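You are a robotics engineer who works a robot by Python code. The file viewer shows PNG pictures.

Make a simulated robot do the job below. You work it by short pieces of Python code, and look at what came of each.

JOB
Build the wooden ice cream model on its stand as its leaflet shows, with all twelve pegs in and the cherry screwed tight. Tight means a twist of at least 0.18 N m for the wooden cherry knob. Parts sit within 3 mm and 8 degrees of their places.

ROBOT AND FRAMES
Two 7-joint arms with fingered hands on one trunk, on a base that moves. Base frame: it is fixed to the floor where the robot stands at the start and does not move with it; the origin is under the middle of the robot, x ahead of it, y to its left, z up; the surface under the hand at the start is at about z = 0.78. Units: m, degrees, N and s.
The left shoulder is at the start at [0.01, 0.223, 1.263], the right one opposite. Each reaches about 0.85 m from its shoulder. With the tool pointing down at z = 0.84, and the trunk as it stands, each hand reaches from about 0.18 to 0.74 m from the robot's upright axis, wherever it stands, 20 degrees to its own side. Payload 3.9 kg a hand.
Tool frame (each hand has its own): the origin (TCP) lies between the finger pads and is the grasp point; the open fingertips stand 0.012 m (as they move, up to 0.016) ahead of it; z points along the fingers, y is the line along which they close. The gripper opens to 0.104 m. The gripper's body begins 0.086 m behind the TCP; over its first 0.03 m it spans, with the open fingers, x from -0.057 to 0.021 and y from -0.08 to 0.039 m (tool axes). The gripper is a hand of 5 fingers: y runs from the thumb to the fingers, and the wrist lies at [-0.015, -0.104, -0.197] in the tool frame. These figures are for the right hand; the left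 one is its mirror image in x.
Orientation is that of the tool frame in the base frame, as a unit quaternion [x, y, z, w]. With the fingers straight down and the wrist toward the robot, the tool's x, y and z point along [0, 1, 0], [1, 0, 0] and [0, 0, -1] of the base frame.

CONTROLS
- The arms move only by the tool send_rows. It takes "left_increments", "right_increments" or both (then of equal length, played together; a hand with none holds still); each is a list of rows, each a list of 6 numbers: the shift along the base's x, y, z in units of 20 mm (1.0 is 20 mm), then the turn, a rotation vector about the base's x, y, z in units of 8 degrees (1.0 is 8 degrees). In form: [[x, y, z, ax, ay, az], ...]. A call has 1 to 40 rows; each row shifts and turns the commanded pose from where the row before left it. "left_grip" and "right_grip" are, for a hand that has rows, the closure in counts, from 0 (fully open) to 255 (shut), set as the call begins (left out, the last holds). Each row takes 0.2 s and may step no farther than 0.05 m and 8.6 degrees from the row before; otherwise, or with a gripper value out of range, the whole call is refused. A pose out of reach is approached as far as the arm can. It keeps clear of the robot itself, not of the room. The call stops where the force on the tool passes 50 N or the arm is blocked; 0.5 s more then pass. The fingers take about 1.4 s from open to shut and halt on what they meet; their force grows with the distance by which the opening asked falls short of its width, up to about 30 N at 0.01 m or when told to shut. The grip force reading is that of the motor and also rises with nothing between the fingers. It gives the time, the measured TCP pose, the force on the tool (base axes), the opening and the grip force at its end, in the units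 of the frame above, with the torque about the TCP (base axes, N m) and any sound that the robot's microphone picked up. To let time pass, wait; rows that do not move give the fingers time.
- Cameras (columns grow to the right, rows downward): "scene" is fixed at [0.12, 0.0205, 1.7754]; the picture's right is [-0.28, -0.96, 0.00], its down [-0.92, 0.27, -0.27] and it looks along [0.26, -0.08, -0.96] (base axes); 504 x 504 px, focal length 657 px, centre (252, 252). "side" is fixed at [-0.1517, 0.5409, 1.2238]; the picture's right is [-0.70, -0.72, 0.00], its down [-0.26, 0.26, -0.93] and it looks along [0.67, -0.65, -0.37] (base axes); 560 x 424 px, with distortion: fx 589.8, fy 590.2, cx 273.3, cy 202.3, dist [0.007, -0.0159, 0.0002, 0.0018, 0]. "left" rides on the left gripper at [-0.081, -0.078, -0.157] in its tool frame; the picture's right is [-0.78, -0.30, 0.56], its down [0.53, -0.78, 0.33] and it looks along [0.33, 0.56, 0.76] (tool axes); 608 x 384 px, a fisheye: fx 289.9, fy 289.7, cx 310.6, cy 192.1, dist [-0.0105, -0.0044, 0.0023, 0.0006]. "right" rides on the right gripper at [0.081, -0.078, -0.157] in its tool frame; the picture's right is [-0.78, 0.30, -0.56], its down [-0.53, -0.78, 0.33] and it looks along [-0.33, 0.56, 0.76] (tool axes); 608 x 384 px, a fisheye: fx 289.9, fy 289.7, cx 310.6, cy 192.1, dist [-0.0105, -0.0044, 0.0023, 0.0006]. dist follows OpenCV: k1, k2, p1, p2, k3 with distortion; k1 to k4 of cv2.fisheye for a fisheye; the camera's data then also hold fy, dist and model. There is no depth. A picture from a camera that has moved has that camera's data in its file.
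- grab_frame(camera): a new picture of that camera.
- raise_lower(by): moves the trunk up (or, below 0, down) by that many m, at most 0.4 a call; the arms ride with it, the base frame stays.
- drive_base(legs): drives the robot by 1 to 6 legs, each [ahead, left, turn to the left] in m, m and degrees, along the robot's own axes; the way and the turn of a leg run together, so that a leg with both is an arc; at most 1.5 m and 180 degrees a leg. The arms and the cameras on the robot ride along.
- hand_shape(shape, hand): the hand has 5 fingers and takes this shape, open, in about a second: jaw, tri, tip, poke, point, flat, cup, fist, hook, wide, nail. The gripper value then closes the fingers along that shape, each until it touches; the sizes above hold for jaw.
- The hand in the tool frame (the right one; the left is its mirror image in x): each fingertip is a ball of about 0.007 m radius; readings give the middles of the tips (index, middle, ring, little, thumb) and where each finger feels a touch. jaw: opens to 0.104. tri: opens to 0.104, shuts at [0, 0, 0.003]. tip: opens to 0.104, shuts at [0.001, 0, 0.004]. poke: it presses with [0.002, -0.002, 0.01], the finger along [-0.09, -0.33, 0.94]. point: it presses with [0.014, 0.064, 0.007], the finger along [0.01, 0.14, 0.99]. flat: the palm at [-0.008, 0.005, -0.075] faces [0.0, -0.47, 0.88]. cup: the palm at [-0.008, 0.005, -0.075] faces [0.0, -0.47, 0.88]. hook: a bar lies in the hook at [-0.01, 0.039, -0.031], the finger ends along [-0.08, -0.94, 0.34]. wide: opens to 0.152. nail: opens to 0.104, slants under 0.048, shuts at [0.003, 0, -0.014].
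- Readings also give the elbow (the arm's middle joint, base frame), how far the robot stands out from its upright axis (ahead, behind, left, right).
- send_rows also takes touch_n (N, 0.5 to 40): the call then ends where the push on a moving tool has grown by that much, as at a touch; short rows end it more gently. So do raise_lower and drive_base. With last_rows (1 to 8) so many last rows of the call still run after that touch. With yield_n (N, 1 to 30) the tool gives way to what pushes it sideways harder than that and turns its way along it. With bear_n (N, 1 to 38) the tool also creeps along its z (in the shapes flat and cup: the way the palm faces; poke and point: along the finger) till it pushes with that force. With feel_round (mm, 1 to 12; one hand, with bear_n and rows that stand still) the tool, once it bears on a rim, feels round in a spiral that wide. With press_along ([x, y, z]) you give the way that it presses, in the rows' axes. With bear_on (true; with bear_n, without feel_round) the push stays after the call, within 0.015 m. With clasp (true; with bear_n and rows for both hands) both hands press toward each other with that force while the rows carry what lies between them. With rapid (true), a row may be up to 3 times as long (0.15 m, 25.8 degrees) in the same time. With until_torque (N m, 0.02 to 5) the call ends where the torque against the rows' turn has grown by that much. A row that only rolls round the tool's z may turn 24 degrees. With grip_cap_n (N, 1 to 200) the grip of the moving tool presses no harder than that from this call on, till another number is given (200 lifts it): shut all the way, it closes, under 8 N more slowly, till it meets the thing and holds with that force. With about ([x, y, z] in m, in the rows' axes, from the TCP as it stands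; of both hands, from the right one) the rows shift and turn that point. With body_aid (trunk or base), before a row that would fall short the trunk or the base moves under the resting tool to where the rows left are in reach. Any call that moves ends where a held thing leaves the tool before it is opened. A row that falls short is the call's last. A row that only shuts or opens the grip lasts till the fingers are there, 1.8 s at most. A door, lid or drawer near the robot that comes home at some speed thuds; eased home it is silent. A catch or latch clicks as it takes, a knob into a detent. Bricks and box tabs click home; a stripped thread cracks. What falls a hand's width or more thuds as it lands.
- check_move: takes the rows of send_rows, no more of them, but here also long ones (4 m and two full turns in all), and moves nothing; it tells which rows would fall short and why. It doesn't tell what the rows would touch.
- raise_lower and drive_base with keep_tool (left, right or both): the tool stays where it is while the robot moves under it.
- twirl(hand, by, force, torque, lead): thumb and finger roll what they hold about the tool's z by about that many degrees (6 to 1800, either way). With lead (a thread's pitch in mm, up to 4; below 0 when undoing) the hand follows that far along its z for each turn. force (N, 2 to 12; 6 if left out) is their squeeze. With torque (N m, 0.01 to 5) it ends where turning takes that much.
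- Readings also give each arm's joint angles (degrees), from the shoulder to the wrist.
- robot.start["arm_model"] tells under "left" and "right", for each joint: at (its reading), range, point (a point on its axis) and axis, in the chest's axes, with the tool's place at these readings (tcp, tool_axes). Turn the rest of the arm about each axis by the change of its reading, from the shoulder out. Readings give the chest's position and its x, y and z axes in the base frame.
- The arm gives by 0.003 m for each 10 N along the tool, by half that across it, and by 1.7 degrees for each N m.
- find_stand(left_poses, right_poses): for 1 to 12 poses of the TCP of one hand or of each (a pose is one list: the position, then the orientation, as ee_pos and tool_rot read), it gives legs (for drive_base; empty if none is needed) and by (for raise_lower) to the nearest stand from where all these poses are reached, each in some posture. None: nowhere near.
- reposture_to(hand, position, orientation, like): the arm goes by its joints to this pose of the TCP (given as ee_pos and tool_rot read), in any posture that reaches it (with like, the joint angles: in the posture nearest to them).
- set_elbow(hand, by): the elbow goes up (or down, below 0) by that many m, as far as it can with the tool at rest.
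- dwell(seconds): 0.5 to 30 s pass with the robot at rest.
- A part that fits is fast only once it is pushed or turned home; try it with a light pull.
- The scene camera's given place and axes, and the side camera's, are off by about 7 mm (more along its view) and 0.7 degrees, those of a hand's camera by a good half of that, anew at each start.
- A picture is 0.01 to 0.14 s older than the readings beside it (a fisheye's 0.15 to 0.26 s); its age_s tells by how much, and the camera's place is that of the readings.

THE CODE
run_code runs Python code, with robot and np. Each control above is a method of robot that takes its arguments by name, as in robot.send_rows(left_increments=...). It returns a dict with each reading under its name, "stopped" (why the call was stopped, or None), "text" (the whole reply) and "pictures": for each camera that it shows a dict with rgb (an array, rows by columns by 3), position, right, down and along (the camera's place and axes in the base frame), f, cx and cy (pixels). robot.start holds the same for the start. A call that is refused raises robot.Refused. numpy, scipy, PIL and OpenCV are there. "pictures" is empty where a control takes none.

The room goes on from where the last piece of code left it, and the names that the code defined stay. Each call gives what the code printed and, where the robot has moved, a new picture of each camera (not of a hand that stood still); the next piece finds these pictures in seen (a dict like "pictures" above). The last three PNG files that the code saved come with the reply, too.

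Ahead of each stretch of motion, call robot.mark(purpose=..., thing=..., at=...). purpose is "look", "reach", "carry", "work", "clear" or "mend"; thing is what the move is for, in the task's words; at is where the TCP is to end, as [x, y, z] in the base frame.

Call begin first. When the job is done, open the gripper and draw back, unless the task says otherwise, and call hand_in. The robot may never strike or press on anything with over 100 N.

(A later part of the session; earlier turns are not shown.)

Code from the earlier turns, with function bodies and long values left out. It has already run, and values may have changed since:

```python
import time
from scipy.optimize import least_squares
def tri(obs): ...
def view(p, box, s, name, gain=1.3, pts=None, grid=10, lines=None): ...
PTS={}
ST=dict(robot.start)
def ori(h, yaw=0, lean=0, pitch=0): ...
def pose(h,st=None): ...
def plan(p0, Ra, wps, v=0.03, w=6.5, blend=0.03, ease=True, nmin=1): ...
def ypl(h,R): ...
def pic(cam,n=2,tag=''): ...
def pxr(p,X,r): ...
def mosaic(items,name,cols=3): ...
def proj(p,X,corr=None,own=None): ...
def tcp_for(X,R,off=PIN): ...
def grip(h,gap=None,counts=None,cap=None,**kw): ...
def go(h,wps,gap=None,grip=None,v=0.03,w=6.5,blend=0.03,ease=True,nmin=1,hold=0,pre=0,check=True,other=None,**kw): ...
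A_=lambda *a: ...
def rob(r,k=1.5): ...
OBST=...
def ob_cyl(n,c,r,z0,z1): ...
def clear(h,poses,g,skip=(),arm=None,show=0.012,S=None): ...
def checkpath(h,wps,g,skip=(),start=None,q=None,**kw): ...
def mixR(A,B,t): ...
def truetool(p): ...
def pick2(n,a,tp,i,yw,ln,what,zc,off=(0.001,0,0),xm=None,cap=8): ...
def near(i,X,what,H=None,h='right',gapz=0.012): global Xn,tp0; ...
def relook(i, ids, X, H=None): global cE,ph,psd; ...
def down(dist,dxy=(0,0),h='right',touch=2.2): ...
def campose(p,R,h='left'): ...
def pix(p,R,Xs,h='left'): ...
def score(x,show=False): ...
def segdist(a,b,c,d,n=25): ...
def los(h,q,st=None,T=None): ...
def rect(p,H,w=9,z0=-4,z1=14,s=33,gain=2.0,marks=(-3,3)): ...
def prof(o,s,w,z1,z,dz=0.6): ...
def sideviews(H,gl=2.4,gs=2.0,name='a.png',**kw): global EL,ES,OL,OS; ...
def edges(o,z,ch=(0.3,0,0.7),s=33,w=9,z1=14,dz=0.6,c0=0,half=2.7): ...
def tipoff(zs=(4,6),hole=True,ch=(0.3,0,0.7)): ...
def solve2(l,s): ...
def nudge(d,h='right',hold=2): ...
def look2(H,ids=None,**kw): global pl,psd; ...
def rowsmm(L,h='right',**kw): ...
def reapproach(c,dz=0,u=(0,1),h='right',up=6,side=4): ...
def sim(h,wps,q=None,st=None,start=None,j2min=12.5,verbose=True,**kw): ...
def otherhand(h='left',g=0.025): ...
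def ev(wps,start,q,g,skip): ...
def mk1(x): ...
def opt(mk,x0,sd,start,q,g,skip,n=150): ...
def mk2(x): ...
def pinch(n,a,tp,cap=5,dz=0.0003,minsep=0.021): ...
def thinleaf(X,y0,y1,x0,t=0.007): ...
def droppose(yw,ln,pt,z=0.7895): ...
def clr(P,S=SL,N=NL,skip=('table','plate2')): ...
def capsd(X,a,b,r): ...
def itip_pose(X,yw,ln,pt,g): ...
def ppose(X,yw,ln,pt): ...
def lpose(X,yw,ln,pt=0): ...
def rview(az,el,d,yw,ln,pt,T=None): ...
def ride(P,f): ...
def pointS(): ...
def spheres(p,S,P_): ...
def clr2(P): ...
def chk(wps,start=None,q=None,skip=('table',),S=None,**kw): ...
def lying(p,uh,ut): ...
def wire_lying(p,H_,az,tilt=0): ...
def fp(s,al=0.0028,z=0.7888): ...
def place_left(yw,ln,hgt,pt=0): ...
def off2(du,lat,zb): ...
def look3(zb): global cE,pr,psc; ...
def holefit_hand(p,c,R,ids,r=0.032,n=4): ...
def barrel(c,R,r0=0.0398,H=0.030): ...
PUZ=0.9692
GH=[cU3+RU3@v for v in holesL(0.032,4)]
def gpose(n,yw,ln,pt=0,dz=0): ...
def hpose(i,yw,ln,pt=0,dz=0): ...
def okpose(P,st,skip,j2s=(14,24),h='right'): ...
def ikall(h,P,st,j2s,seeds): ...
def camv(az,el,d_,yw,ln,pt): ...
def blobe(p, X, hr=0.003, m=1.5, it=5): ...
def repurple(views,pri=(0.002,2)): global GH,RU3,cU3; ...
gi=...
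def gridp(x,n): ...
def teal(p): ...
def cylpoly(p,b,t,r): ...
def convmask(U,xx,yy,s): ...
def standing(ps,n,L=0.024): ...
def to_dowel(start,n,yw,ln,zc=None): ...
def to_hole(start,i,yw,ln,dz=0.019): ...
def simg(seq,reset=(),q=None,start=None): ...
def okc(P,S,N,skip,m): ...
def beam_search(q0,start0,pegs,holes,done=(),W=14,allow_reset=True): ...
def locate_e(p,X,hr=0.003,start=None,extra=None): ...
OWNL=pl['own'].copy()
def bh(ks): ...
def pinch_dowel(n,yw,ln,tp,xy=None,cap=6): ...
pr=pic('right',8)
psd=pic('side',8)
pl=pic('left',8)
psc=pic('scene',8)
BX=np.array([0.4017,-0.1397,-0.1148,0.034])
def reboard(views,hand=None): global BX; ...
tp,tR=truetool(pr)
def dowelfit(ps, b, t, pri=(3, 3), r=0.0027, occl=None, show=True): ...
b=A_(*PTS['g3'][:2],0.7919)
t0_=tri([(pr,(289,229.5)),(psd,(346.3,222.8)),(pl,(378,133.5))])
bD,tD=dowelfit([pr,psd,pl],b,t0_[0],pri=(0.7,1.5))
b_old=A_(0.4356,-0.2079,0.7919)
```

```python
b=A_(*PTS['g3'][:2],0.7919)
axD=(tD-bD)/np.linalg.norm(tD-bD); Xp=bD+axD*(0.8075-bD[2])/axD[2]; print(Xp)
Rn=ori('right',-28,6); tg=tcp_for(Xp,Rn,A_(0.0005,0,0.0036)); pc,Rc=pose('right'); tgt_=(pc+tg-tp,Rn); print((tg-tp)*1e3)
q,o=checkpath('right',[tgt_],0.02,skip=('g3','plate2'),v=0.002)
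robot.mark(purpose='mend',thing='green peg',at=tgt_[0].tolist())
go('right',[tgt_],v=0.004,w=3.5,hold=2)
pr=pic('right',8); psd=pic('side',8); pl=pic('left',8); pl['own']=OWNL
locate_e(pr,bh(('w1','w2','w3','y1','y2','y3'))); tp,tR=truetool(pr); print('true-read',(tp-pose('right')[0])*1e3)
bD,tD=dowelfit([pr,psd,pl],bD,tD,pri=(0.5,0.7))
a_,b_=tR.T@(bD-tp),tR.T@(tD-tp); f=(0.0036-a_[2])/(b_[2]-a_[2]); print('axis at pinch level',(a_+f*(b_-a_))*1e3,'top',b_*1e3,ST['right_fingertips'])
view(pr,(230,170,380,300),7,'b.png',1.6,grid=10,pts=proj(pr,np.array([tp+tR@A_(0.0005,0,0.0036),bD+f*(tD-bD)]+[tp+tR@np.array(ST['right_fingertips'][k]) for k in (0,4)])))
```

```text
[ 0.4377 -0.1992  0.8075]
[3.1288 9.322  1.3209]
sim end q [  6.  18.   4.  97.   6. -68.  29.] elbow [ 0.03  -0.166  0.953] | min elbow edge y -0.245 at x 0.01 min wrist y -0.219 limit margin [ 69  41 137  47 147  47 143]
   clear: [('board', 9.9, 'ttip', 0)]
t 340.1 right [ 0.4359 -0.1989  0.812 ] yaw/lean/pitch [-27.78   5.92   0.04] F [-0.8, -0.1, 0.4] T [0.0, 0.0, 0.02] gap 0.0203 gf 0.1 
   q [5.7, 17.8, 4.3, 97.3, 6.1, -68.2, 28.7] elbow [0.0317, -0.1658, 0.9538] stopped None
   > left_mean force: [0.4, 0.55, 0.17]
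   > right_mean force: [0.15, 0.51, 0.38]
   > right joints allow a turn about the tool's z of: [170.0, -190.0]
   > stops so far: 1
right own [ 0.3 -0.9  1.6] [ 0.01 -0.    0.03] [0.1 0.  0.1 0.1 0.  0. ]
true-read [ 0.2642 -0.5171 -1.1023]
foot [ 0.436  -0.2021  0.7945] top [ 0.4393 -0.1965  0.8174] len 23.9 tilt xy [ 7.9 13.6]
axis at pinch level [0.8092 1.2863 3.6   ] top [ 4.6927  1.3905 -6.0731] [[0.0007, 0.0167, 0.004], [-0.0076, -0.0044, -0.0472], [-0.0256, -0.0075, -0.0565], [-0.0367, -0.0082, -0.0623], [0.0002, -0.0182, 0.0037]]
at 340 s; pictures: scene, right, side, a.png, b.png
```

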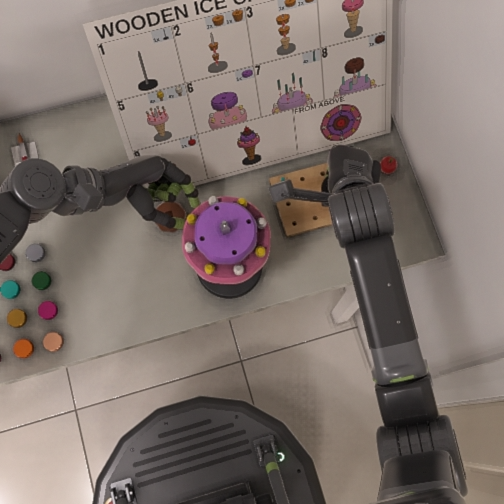

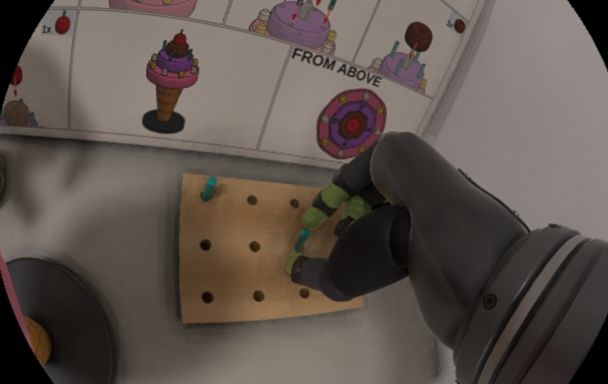

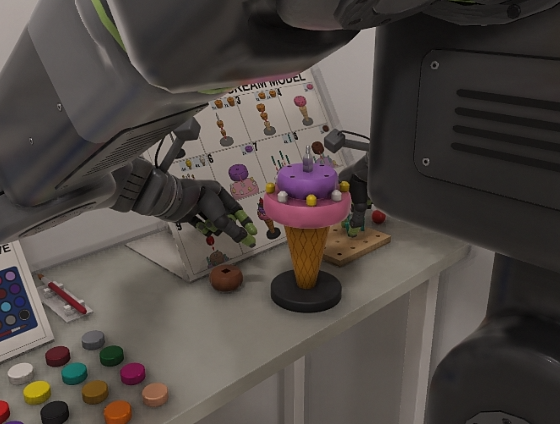

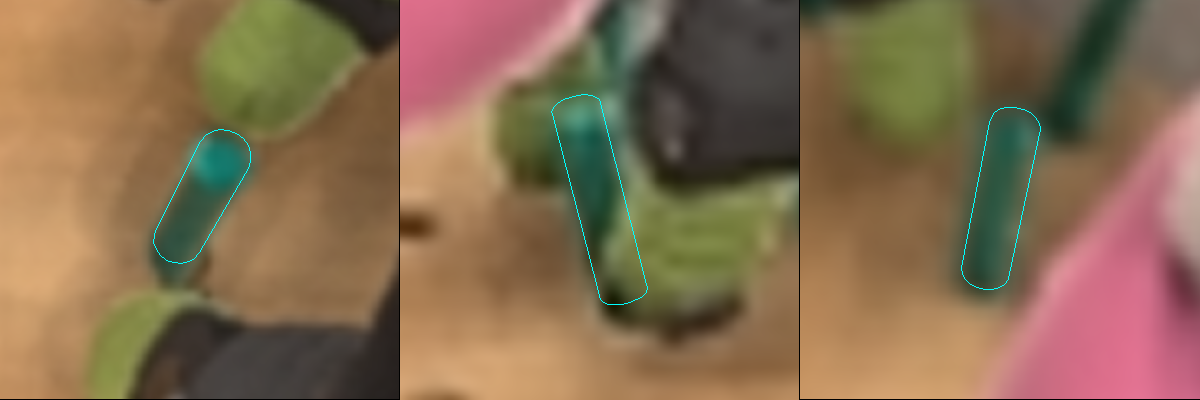

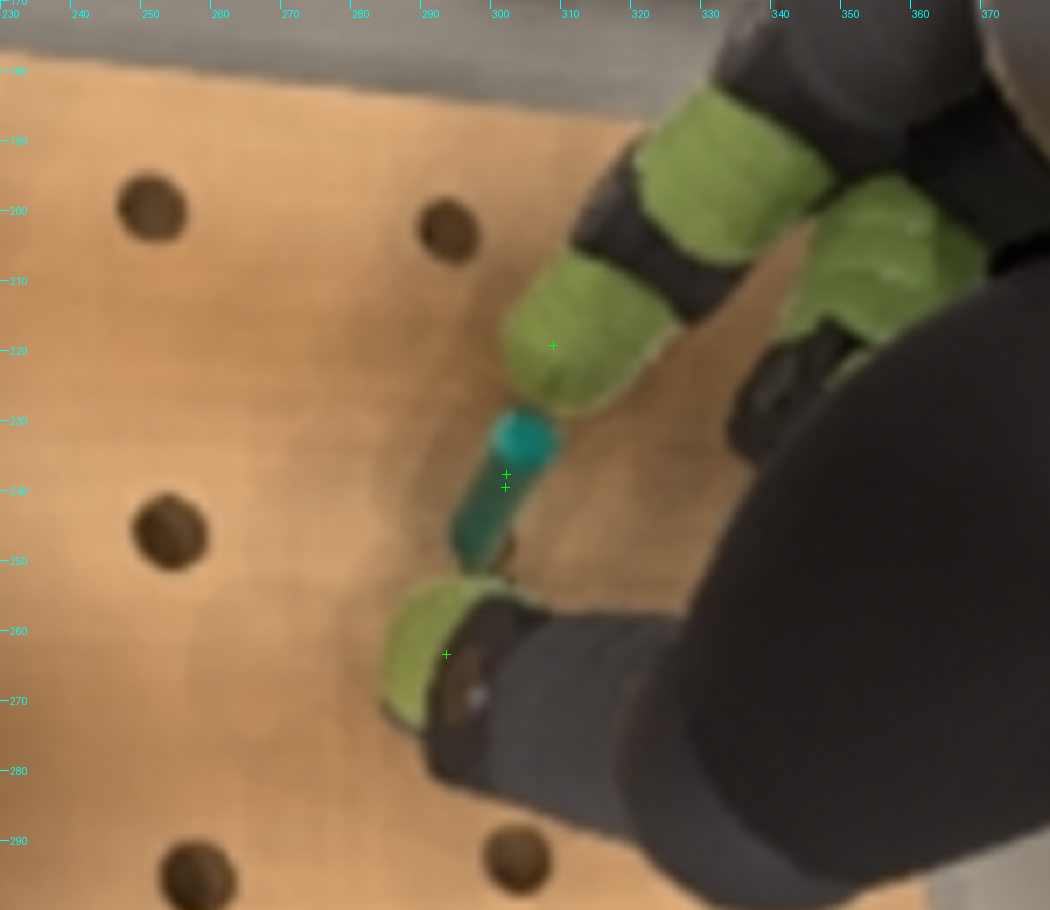

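```python
r=grip('right',gap=0.003,cap=4); T=np.array(r['right_fingertips']); print('sep',np.linalg.norm(T[0]-T[4]))
own=pr['own'].copy(); pr=pic('right',4); pr['own']=own; psd=pic('side',4); pl=pic('left',4); pl['own']=OWNL
view(pr,(230,170,380,300),7,'b.png',1.6,grid=10,pts=proj(pr,np.array([tp+tR@A_(0.0005,0,0.0036),tD]+[tp+tR@T[k] for k in (0,4)])))
mosaic([(p,proj(p,b+[0,0,0.015])[0],r_,1.6,dict(grid=10,pts=proj(p,np.array([b,tD])))) for p,r_ in ((psd,25),(pl,25))],'a.png',2)
```

```text
t 341.4 right [ 0.4358 -0.1994  0.8119] yaw/lean/pitch [-27.78   5.92   0.04] F [1.0, 0.1, -0.6] T [0.01, -0.01, -0.03] gap 0.0074 gf 4.0 
   q [5.6, 17.9, 4.3, 97.3, 6.1, -68.1, 28.7] elbow [0.0317, -0.1658, 0.9538] stopped None
   > left_mean force: [-0.14, -0.05, -0.03]
   > right_mean force: [0.27, 0.05, -0.19]
   > right_touch: [[0.0014, 0.0031, 0.0042], -, -, -, [0.0006, -0.0022, 0.0024]]
   > right joints allow a turn about the tool's z of: [170.0, -190.0]
   > stops so far: 1
   tips [[0.0003, 0.0085, 0.0041], [-0.0086, -0.003, -0.0507], [-0.0248, -0.0068, -0.0589], [-0.0356, -0.0081, -0.0649], [0.0001, -0.009, 0.0026]]
sep 0.01756530671522704
at 341 s; pictures: scene, right, side, b.png, a.png
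```

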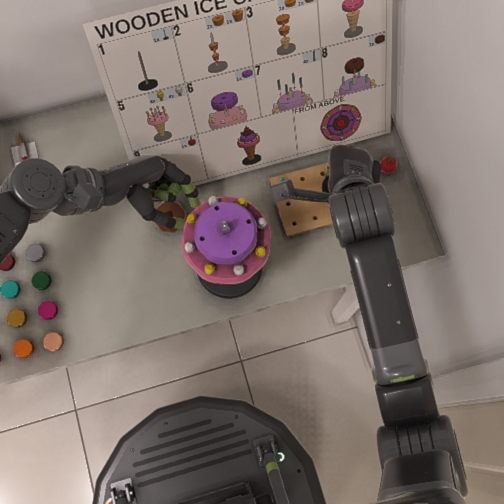

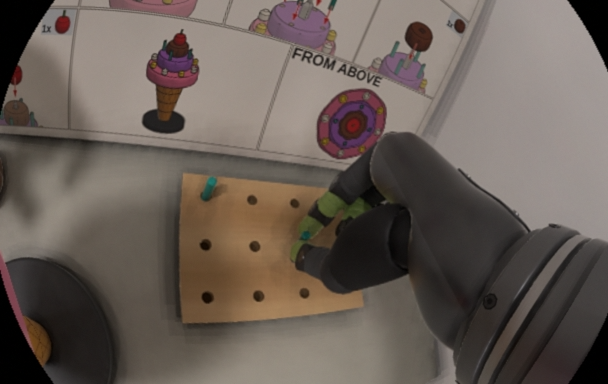

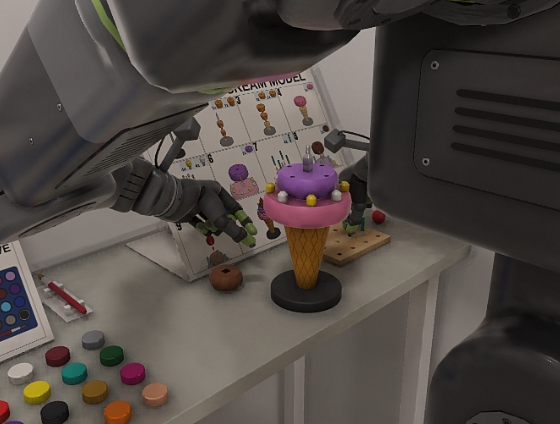

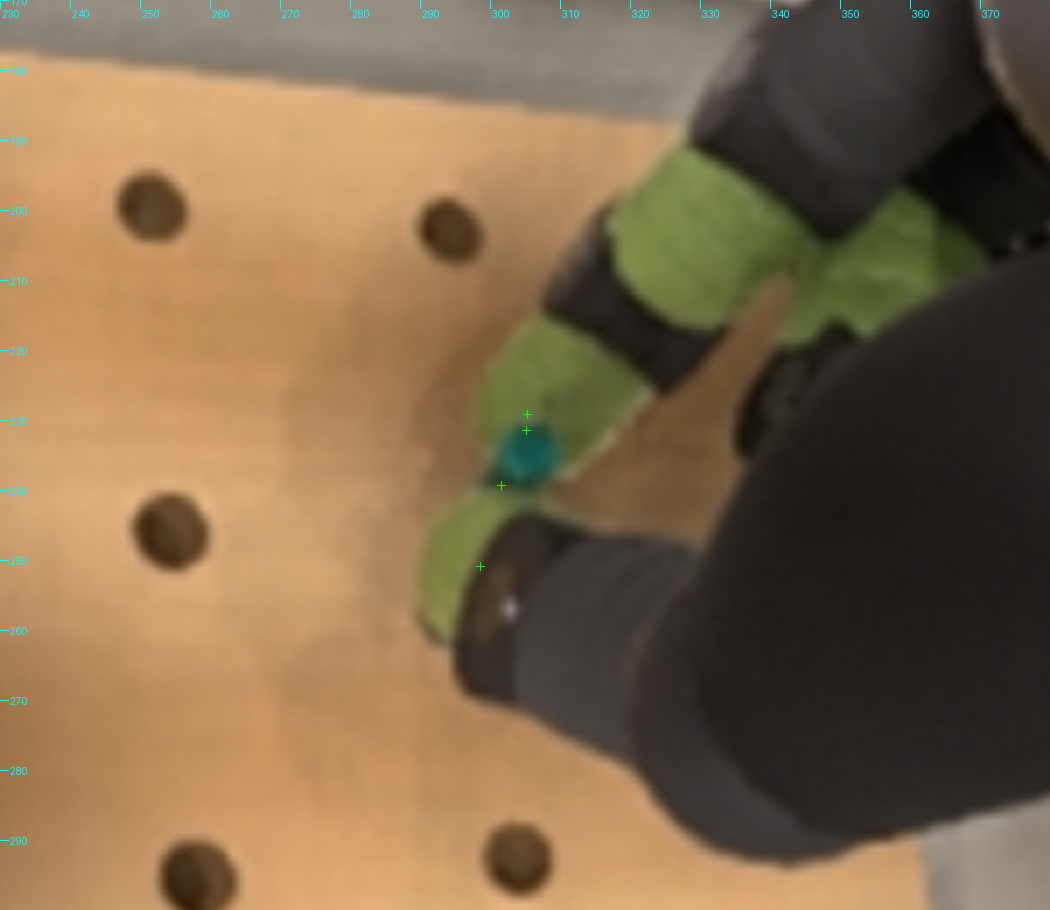

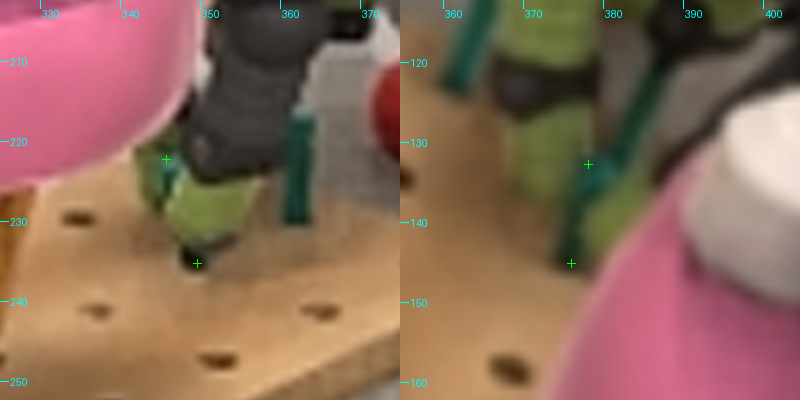

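```python
pc,Rc=pose('right'); axD=A_(0.115,0.228,0.967); axD/=np.linalg.norm(axD); axT=Rc.T@axD; print(axT)
def hold_pose(i,yw,axT,up,L=0.0235,off=A_(0.0008,0,0.0033),H=None):
    # hand pose that holds the dowel upright with its tip 'up' above hole i
    ln=np.degrees(np.arcsin(axT[0])); pt=np.degrees(np.arcsin(axT[1]/np.cos(np.radians(ln))))
    best=least_squares(lambda x:(ori('right',yw,x[0],x[1])@axT)[:2],[ln,0]).x; R=ori('right',yw,*best)
    H=GH[i] if H is None else H
    return tcp_for(H+[0,0,up+L],R,off),R
hv=hold_pose(3,8,axT,0.011); print(hv[0],ypl('right',hv[1]))
w2=[(pc+axD*0.012,Rc),(pc+axD*0.012+[0,0,0.025],Rc),(A_(0.425,-0.16,0.95),mixR(Rc,hv[1],0.35)),(A_(0.385,-0.085,1.02),mixR(Rc,hv[1],0.8)),(hv[0]+[0,0,0.012],hv[1]),hv]
q,o=checkpath('right',w2,0.004,skip=('g3','plate2','board'),v=0.008,blend=0.008)
robot.mark(purpose='carry',thing='green peg',at=(hv[0]-[0,0,0.02]).tolist())
go('right',w2[:1],v=0.005,ease=False)
print(ST.get('right_touch'))
pr=pic('right',2); pl=pic('left',2); pl['own']=OWNL; psd=pic('side',2)
mosaic([(p,proj(p,b+[0,0,0.025])[0],r_,1.6,dict(grid=10,pts=proj(p,np.array([b])))) for p,r_ in ((pr,40),(psd,25),(pl,25))],'a.png',3)
```

```text
[ 0.3536 -0.0052 -0.9354]
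[ 0.3711 -0.0532  1.0066] [ 8.     20.7088  0.2999]
sim end q [ 14.  24.   4. 126.  45. -97.  20.] elbow [ 0.068 -0.197  0.975] | min elbow edge y -0.279 at x 0.08 min wrist y -0.184 limit margin [ 72  41 140  18 119  15 143]
   clear: ('g4', 23)
t 342.4 right [ 0.4376 -0.197   0.8252] yaw/lean/pitch [-27.78   5.92   0.04] F [-1.0, 0.2, 0.6] T [-0.02, 0.0, 0.02] gap 0.0065 gf 3.7 
   q [6.4, 18.0, 4.3, 99.0, 6.2, -70.5, 28.7] elbow [0.0325, -0.1633, 0.9522] stopped None
   > right_touch: [[0.0018, 0.0036, 0.0041], -, -, -, [0.0011, -0.0037, 0.0028]]
   > right joints allow a turn about the tool's z of: [170.0, -190.0]
   > stops so far: 1
[[0.0018, 0.0036, 0.0041], None, None, None, [0.0011, -0.0037, 0.0028]]
at 342 s; pictures: scene, right, side, a.png
```

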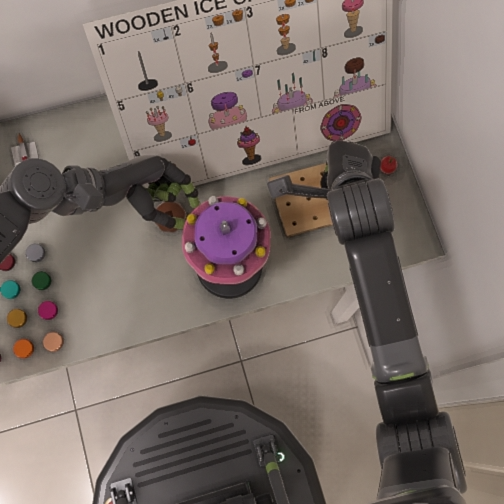

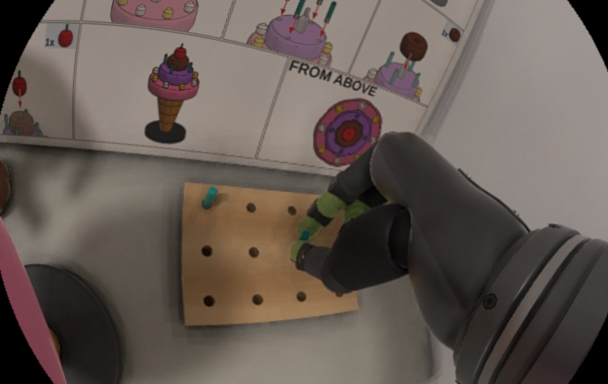

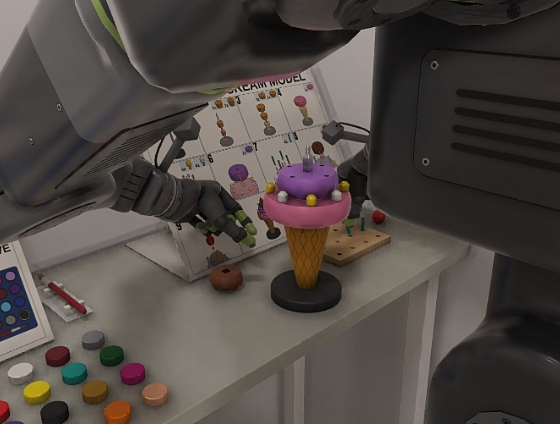

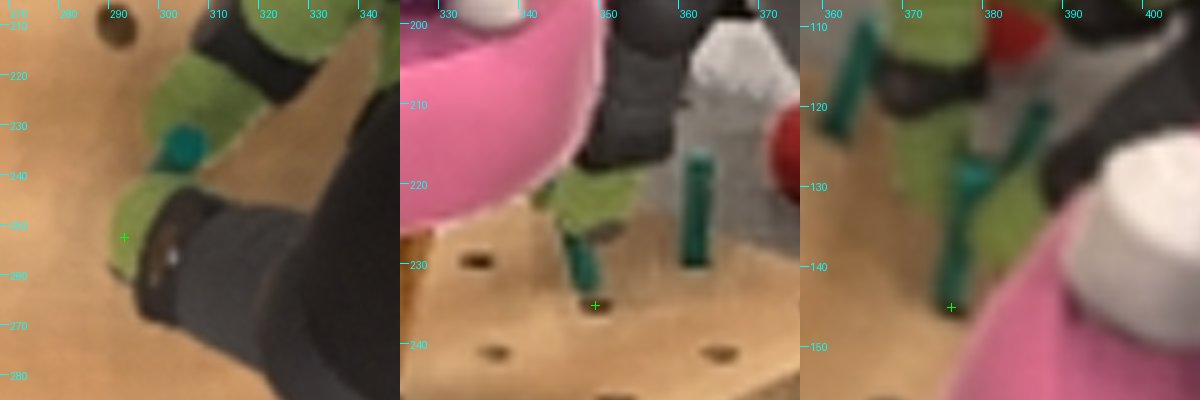

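```python
hv=hold_pose(3,8,axT,0.009,L=0.0265); pc,Rc=pose('right')
w2=[(pc+[0,0,0.025],Rc),(A_(0.425,-0.16,0.95),mixR(Rc,hv[1],0.35)),(A_(0.385,-0.085,1.022),mixR(Rc,hv[1],0.8)),(hv[0]+[0,0,0.012],hv[1]),hv]
go('right',w2,v=0.026,blend=0.012,hold=3)
def look3(H,ids=None,**kw):
    global pl,psd,pr,OWNL
    psd=pic('side',8); pl=pic('left',8); pl['own']=OWNL; pr=pic('right',3)
    if ids: locate_e(pl,[GH[i] for i in ids],start=OWNL); OWNL=pl['own'].copy()
    sideviews(H,gl=1.9,gs=2.0,w=10,z0=-4,z1=36,s=22,**kw)
look3(GH[3],[0,1,2,3])
view(pr,(230,170,380,300),5,'b.png',1.6,grid=10,pts=proj(pr,np.array(GH)))
```

```text
t 345.7 right [ 0.3709 -0.0529  1.0054] yaw/lean/pitch [ 8.03 20.77  0.18] F [-0.3, 0.2, 0.3] T [-0.01, 0.0, 0.02] gap 0.0062 gf 3.8 
   q [13.5, 22.6, 5.0, 126.1, 44.5, -97.8, 19.2] elbow [0.0649, -0.193, 0.9738] stopped None
   > left_mean force: [0.03, -0.13, -0.15]
   > right_mean force: [-0.06, -0.24, 0.16]
   > right_touch: [[0.0031, 0.003, 0.0044], -, -, -, [0.0019, -0.0037, 0.0039]]
   > right joints allow a turn about the tool's z of: [120.0, -210.0]
   > stops so far: 1
left own [-1.2  0.4  1.1] [-0.02  0.13  0.06] [0.1 0.1 0.2 0.3]
left e [-0.95  0.31  0.  ] side e [-0.75 -0.66  0.  ]
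at 346 s; pictures: scene, right, side, a.png, b.png
```

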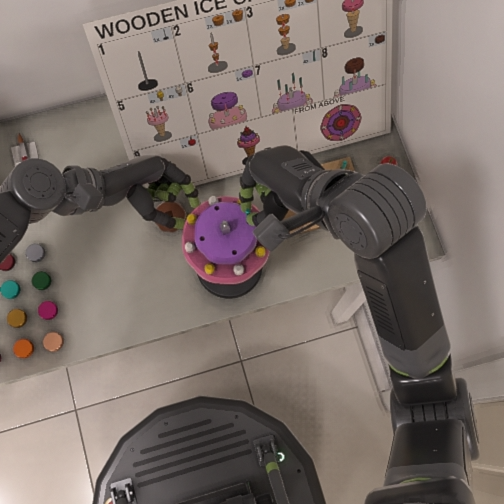

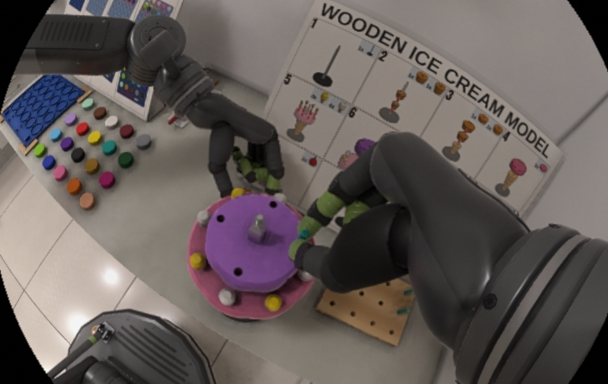

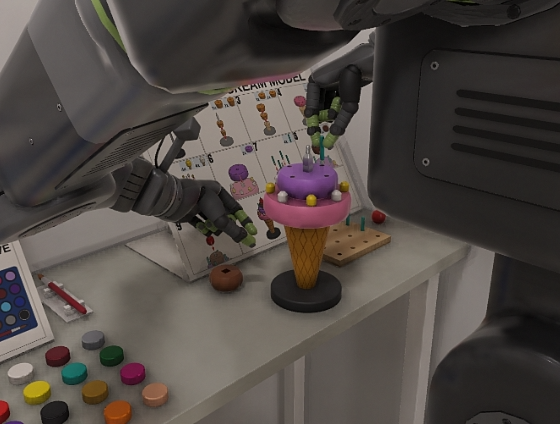

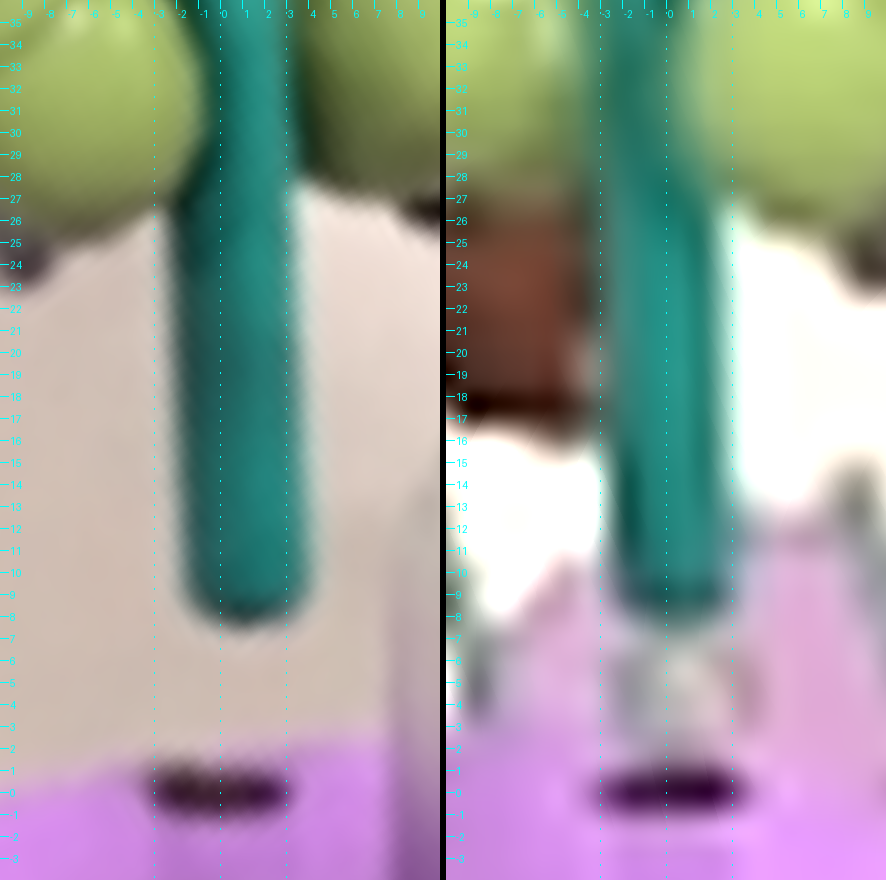

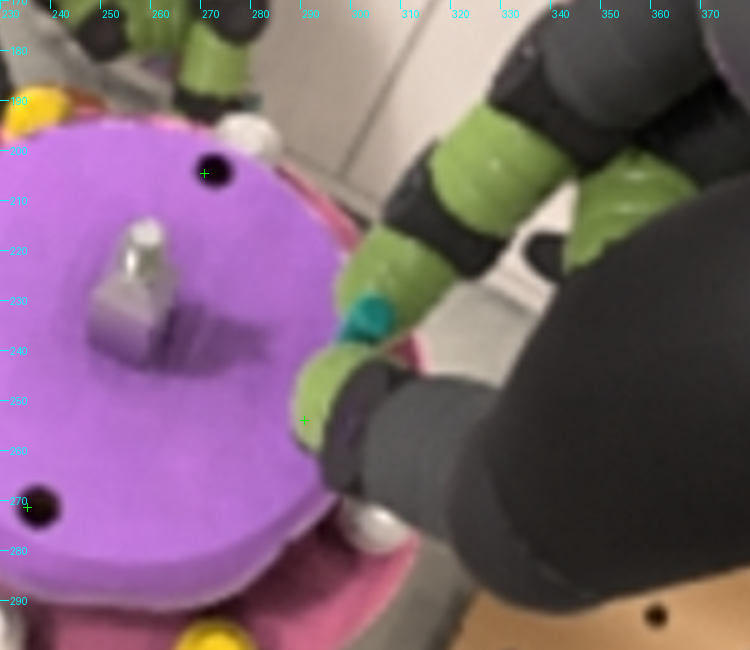

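```python
rowsmm([[1.1,-1.2,-3.5],[0,0,-2.5]],'right'); print(ST.get('right_touch'))
psd=pic('side',3); pl=pic('left',3); pl['own']=OWNL
sideviews(GH[3],gl=1.9,gs=2.0,w=10,z0=-4,z1=32,s=24)
```

```text
t 346.5 [0.3729, -0.0541, 1.0006] [13.0, 22.6, 5.0, 125.4, 44.3, -96.8, 18.6] F [0.3, 0.6, -1.2] None gf 2.6 None
[[0.0022, 0.0034, 0.0045], None, None, None, [0.0021, -0.0023, 0.0034]]
left e [-0.95  0.31  0.  ] side e [-0.75 -0.66  0.  ]
at 346 s; pictures: scene, right, side, a.png
```

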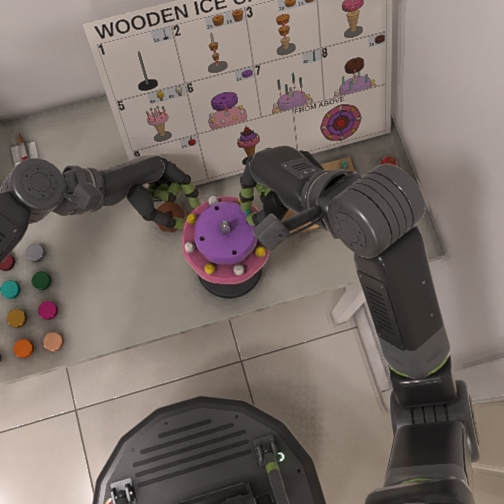

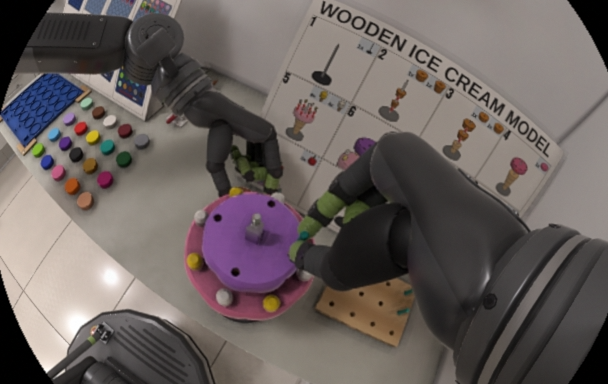

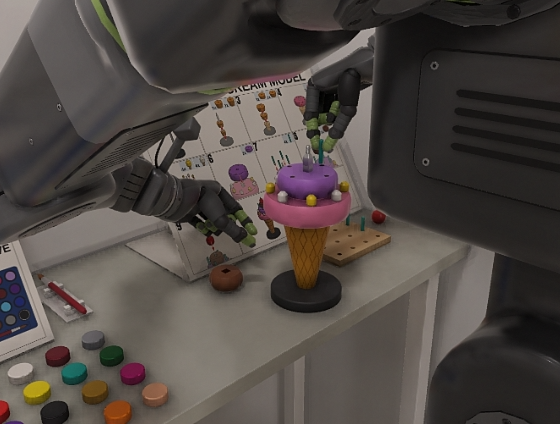

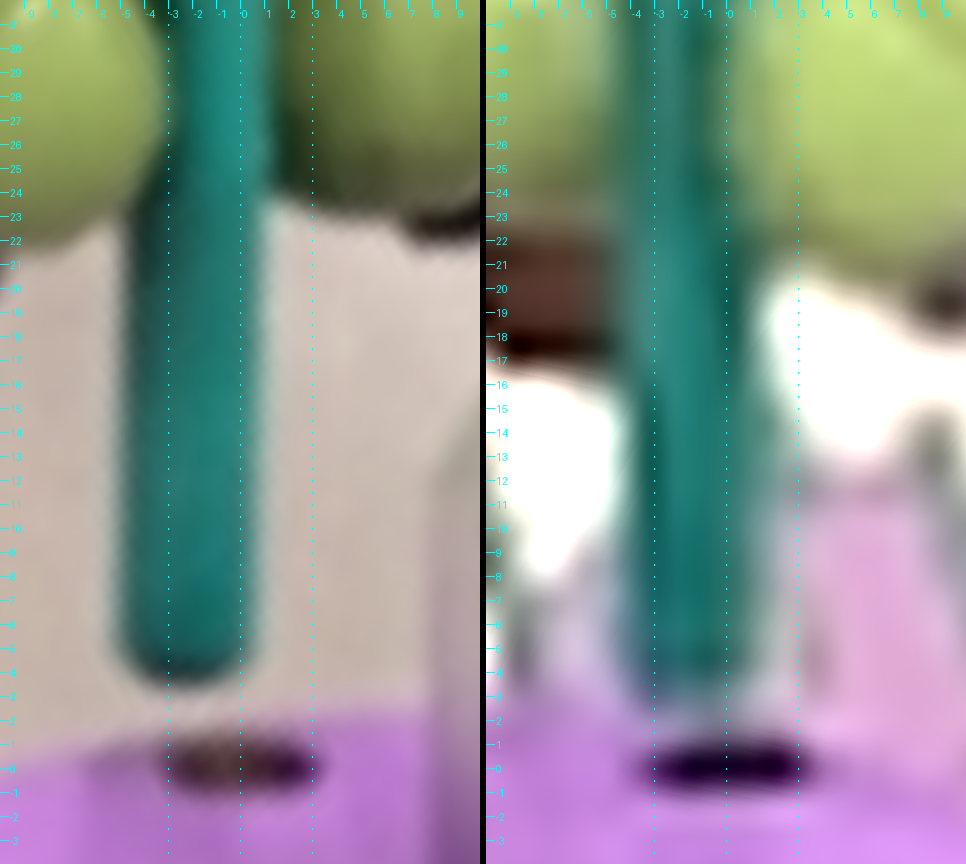

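```python
psd=pic('side',6); pl=pic('left',6); pl['own']=OWNL
sideviews(GH[3],gl=1.9,gs=2.0,w=10,z0=-4,z1=32,s=24)
r=robot.grab_frame(camera='right'); print({k:r[k] for k in r if k in('t','right_ee_pos','right_touch','right_grasp_force')})
```

```text
left e [-0.95  0.31  0.  ] side e [-0.75 -0.66  0.  ]
{}
at 346 s; pictures: a.png
```

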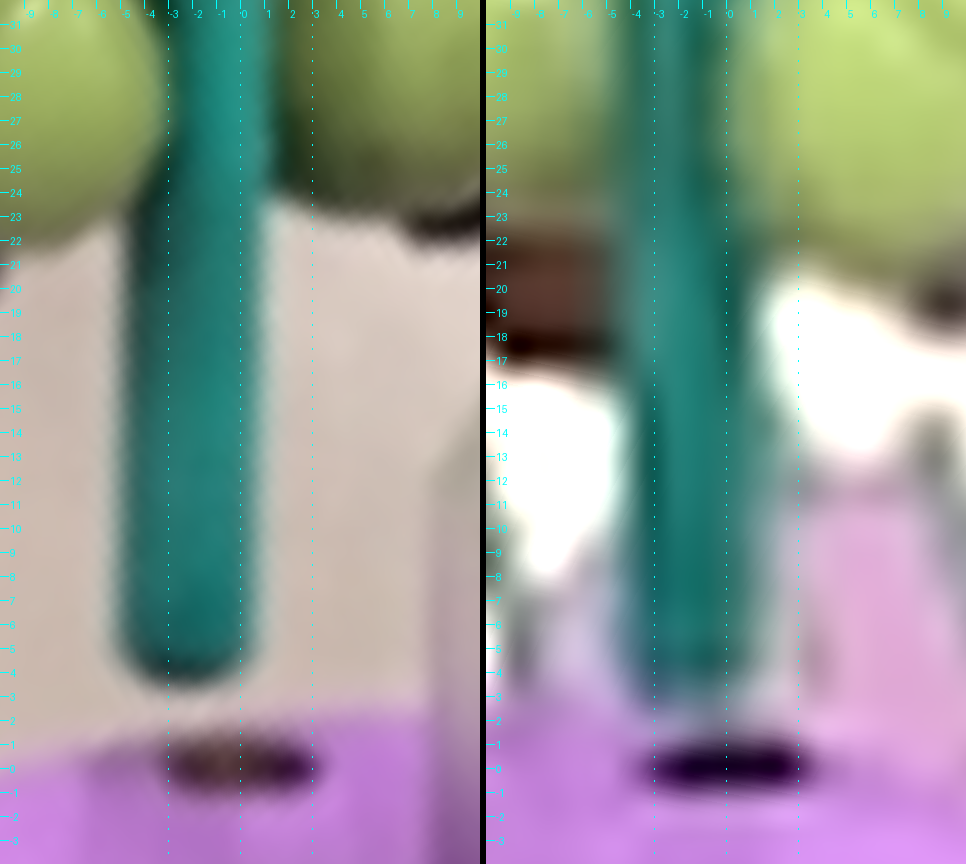

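```python
rowsmm([[-1.8,0.3,-1.3],[0,0,0],[0,0,0]],'right'); print(ST.get('right_touch'))
psd=pic('side',4); pl=pic('left',4); pl['own']=OWNL
sideviews(GH[3],gl=1.9,gs=2.0,w=10,z0=-4,z1=32,s=24)
```

```text
t 347.1 [0.37, -0.0547, 0.9976] [12.4, 22.6, 5.2, 125.7, 44.3, -96.6, 18.5] F [-0.9, 0.8, 0.1] [-0.11, 0.04, 0.03] gf 2.9 None
[[0.0017, 0.0031, 0.0041], None, None, None, [0.0013, -0.0033, 0.0031]]
left e [-0.95  0.31  0.  ] side e [-0.75 -0.66  0.  ]
at 347 s; pictures: scene, side, a.png
```

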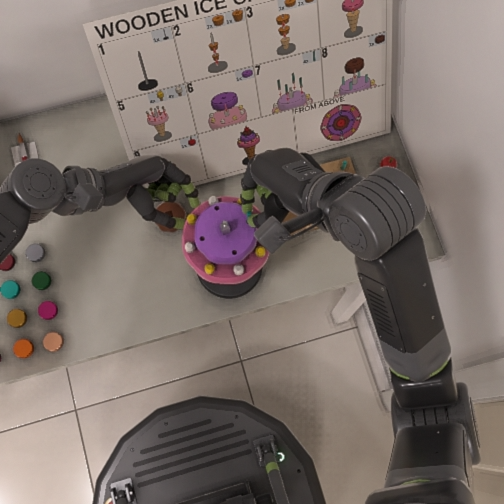

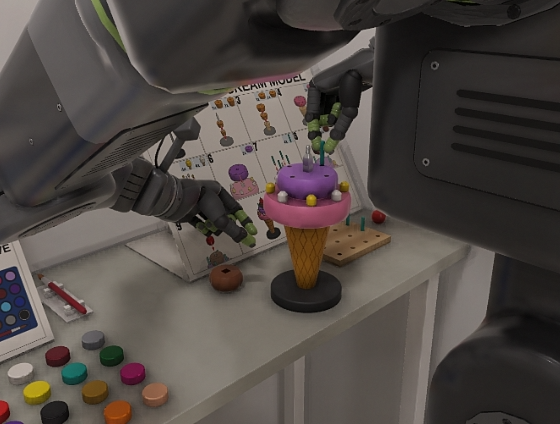

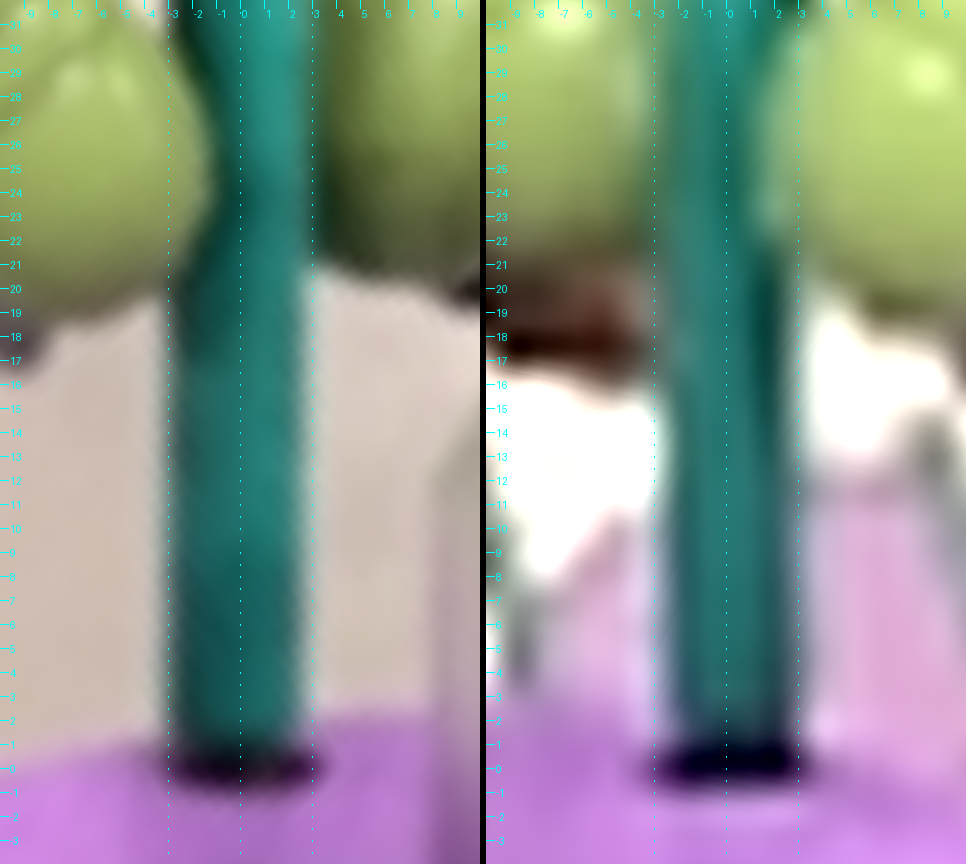

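```python
rowsmm([[0,0,-0.7]]*3+[[0,0,-1.3]]*10,'right',touch_n=1.4); print(ST.get('right_touch'))
psd=pic('side',4); pl=pic('left',4); pl['own']=OWNL
sideviews(GH[3],gl=1.9,gs=2.0,w=10,z0=-4,z1=32,s=24)
```

```text
t 350.2 [0.3691, -0.0548, 0.9882] [10.6, 22.4, 5.1, 125.2, 43.7, -94.7, 17.4] F [0.4, -0.3, 1.0] None gf 2.5 stopped in row 13 (right hand): the force on the tool changed by as much as was asked; the commanded pose now lies on the row's line, as far along as the tool got
[[0.0017, 0.0036, 0.004], None, None, None, [0.0023, -0.003, 0.003]]
left e [-0.95  0.31  0.  ] side e [-0.75 -0.66  0.  ]
at 350 s; pictures: scene, right, side, a.png
```

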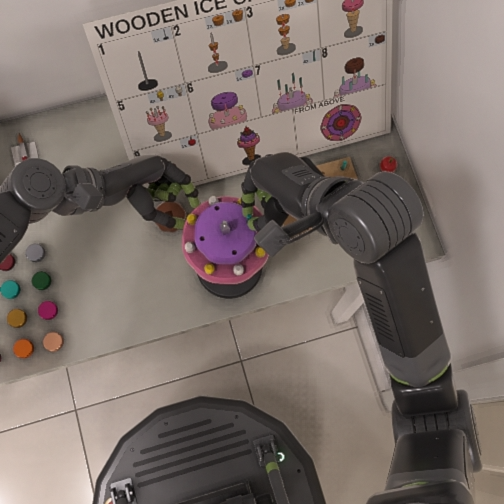

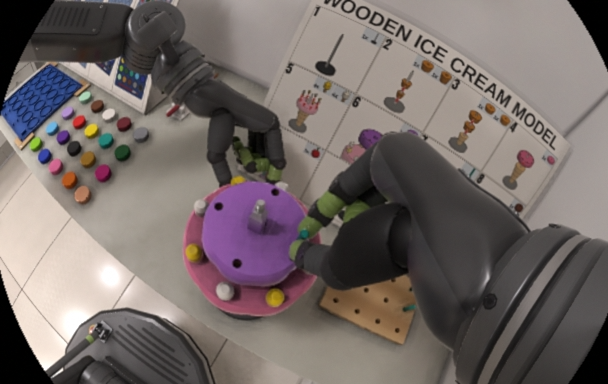

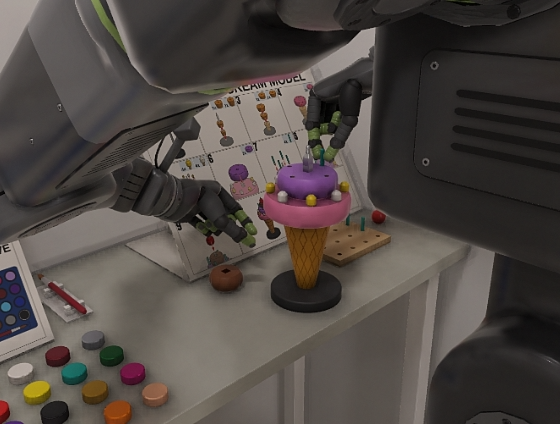

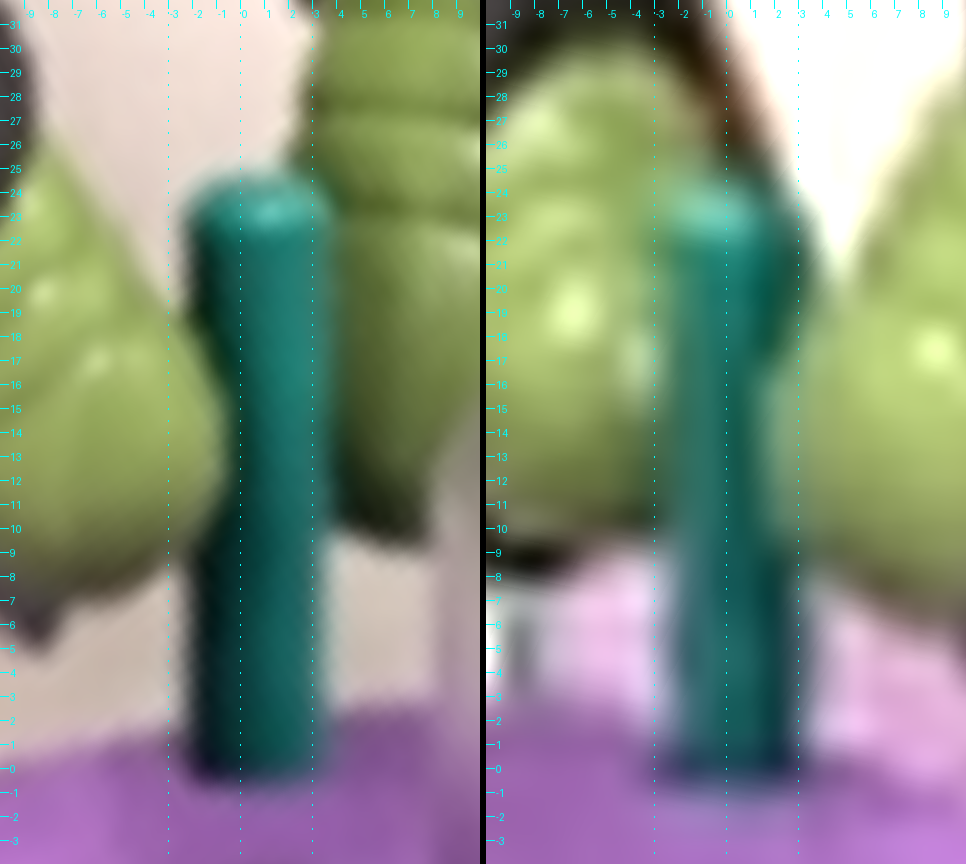

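```python
ob_cyl('d3',GH[3][:2],0.003,PUZ,PUZ+0.024)
t0=time.time(); keepO=dict(OBST)
bm=beam_search(ST['right_joint angles'],pose('right'),('g1','g2','g4'),(0,1,2,3),done=(3,),W=8)
for b_ in bm: print(round(b_[0],2),b_[5])
```

```text
0 92 46 2.910205125808716 [('g1', 15, 16, 0, 45, 0, -0.298, 15, 25)]
1 272 183 10.495375394821167 [('g4', -30, 16, 0, 45, 0, -0.311, 15, 25), ('g1', 15, 16, 1, 15, 0, -0.309, 15, 22)]
2 0 0 12.145174741744995 None
at 350 s; pictures: none, as the robot has not moved
```

```python
OBST.clear(); OBST.update(keepO)
n,yw,ln='g1',14,14
w1,a=to_dowel(pose('right'),n,yw,ln)
q,o=checkpath('right',w1+[a],0.02,skip=(n,'board','plate2','d3'),v=0.008,blend=0.012)
clear('right',plan(*pose('right'),w1,v=0.004,blend=0.012),0.02,skip=[k for k in OBST if k!='d3'])
robot.mark(purpose='clear',thing='green peg',at=w1[0][0].tolist())
grip('right',gap=0.02)
robot.mark(purpose='reach',thing='green peg',at=a[0].tolist())
go('right',w1,v=0.024,blend=0.012,hold=2)
pr=pic('right',8); pl=pic('left',8); pl['own']=OWNL; psd=pic('side',8); psc=pic('scene',8)
view(pr,(0,0,608,384),1.6,'a.png',1.3,grid=0,pts=proj(pr,np.array([[*PTS[k][:2],0.7915] for k in gi])))
view(pl,(400,40,608,260),4,'b.png',1.6,grid=20,pts=proj(pl,np.array(GH)))
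```

```text
sim end q [ 17.  22.   1.  80.  46. -66. -18.] elbow [ 0.083 -0.19   0.977] | min elbow edge y -0.293 at x 0.10 min wrist y -0.224 limit margin [ 77  45 141  18 116  17 153]
   clear: ('purple', 12)
   clear: [('d3', 4.8, 'itip', 0)]
t 351.6 right [ 0.3689 -0.0547  0.988 ] yaw/lean/pitch [ 7.95 20.75  0.19] F [0.3, 0.3, -0.6] T [-0.01, 0.0, -0.03] gap 0.02 gf 0.1 
   q [10.6, 22.4, 5.1, 125.2, 43.7, -94.6, 17.4] elbow [0.0503, -0.1909, 0.9678] stopped None
   > left_mean force: [0.04, -0.17, 0.1]
   > right_mean force: [0.05, -0.04, 0.16]
   > right joints allow a turn about the tool's z of: [40.0, -210.0]
   > stops so far: 1
   tips [[0.0009, 0.0178, 0.0042], [-0.0084, -0.0037, -0.048], [-0.0246, -0.0074, -0.0558], [-0.0359, -0.008, -0.0639], [-0.0002, -0.0178, 0.0036]]
t 354.9 right [ 0.4722 -0.1361  0.8354] yaw/lean/pitch [14. 14.  0.] F [-0.2, -0.8, -0.1] T [0.02, -0.02, 0.0] gap 0.0203 gf 0.1 
   q [17.2, 23.4, 1.1, 83.8, 45.3, -69.7, -14.7] elbow [0.0863, -0.192, 0.9808] stopped None
   > left_mean force: [-0.14, -0.45, 0.12]
   > right_mean force: [-0.03, 0.05, 0.06]
   > right joints allow a turn about the tool's z of: [160.0, -80.0]
   > stops so far: 1
at 355 s; pictures: scene, right, side, a.png, b.png
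```

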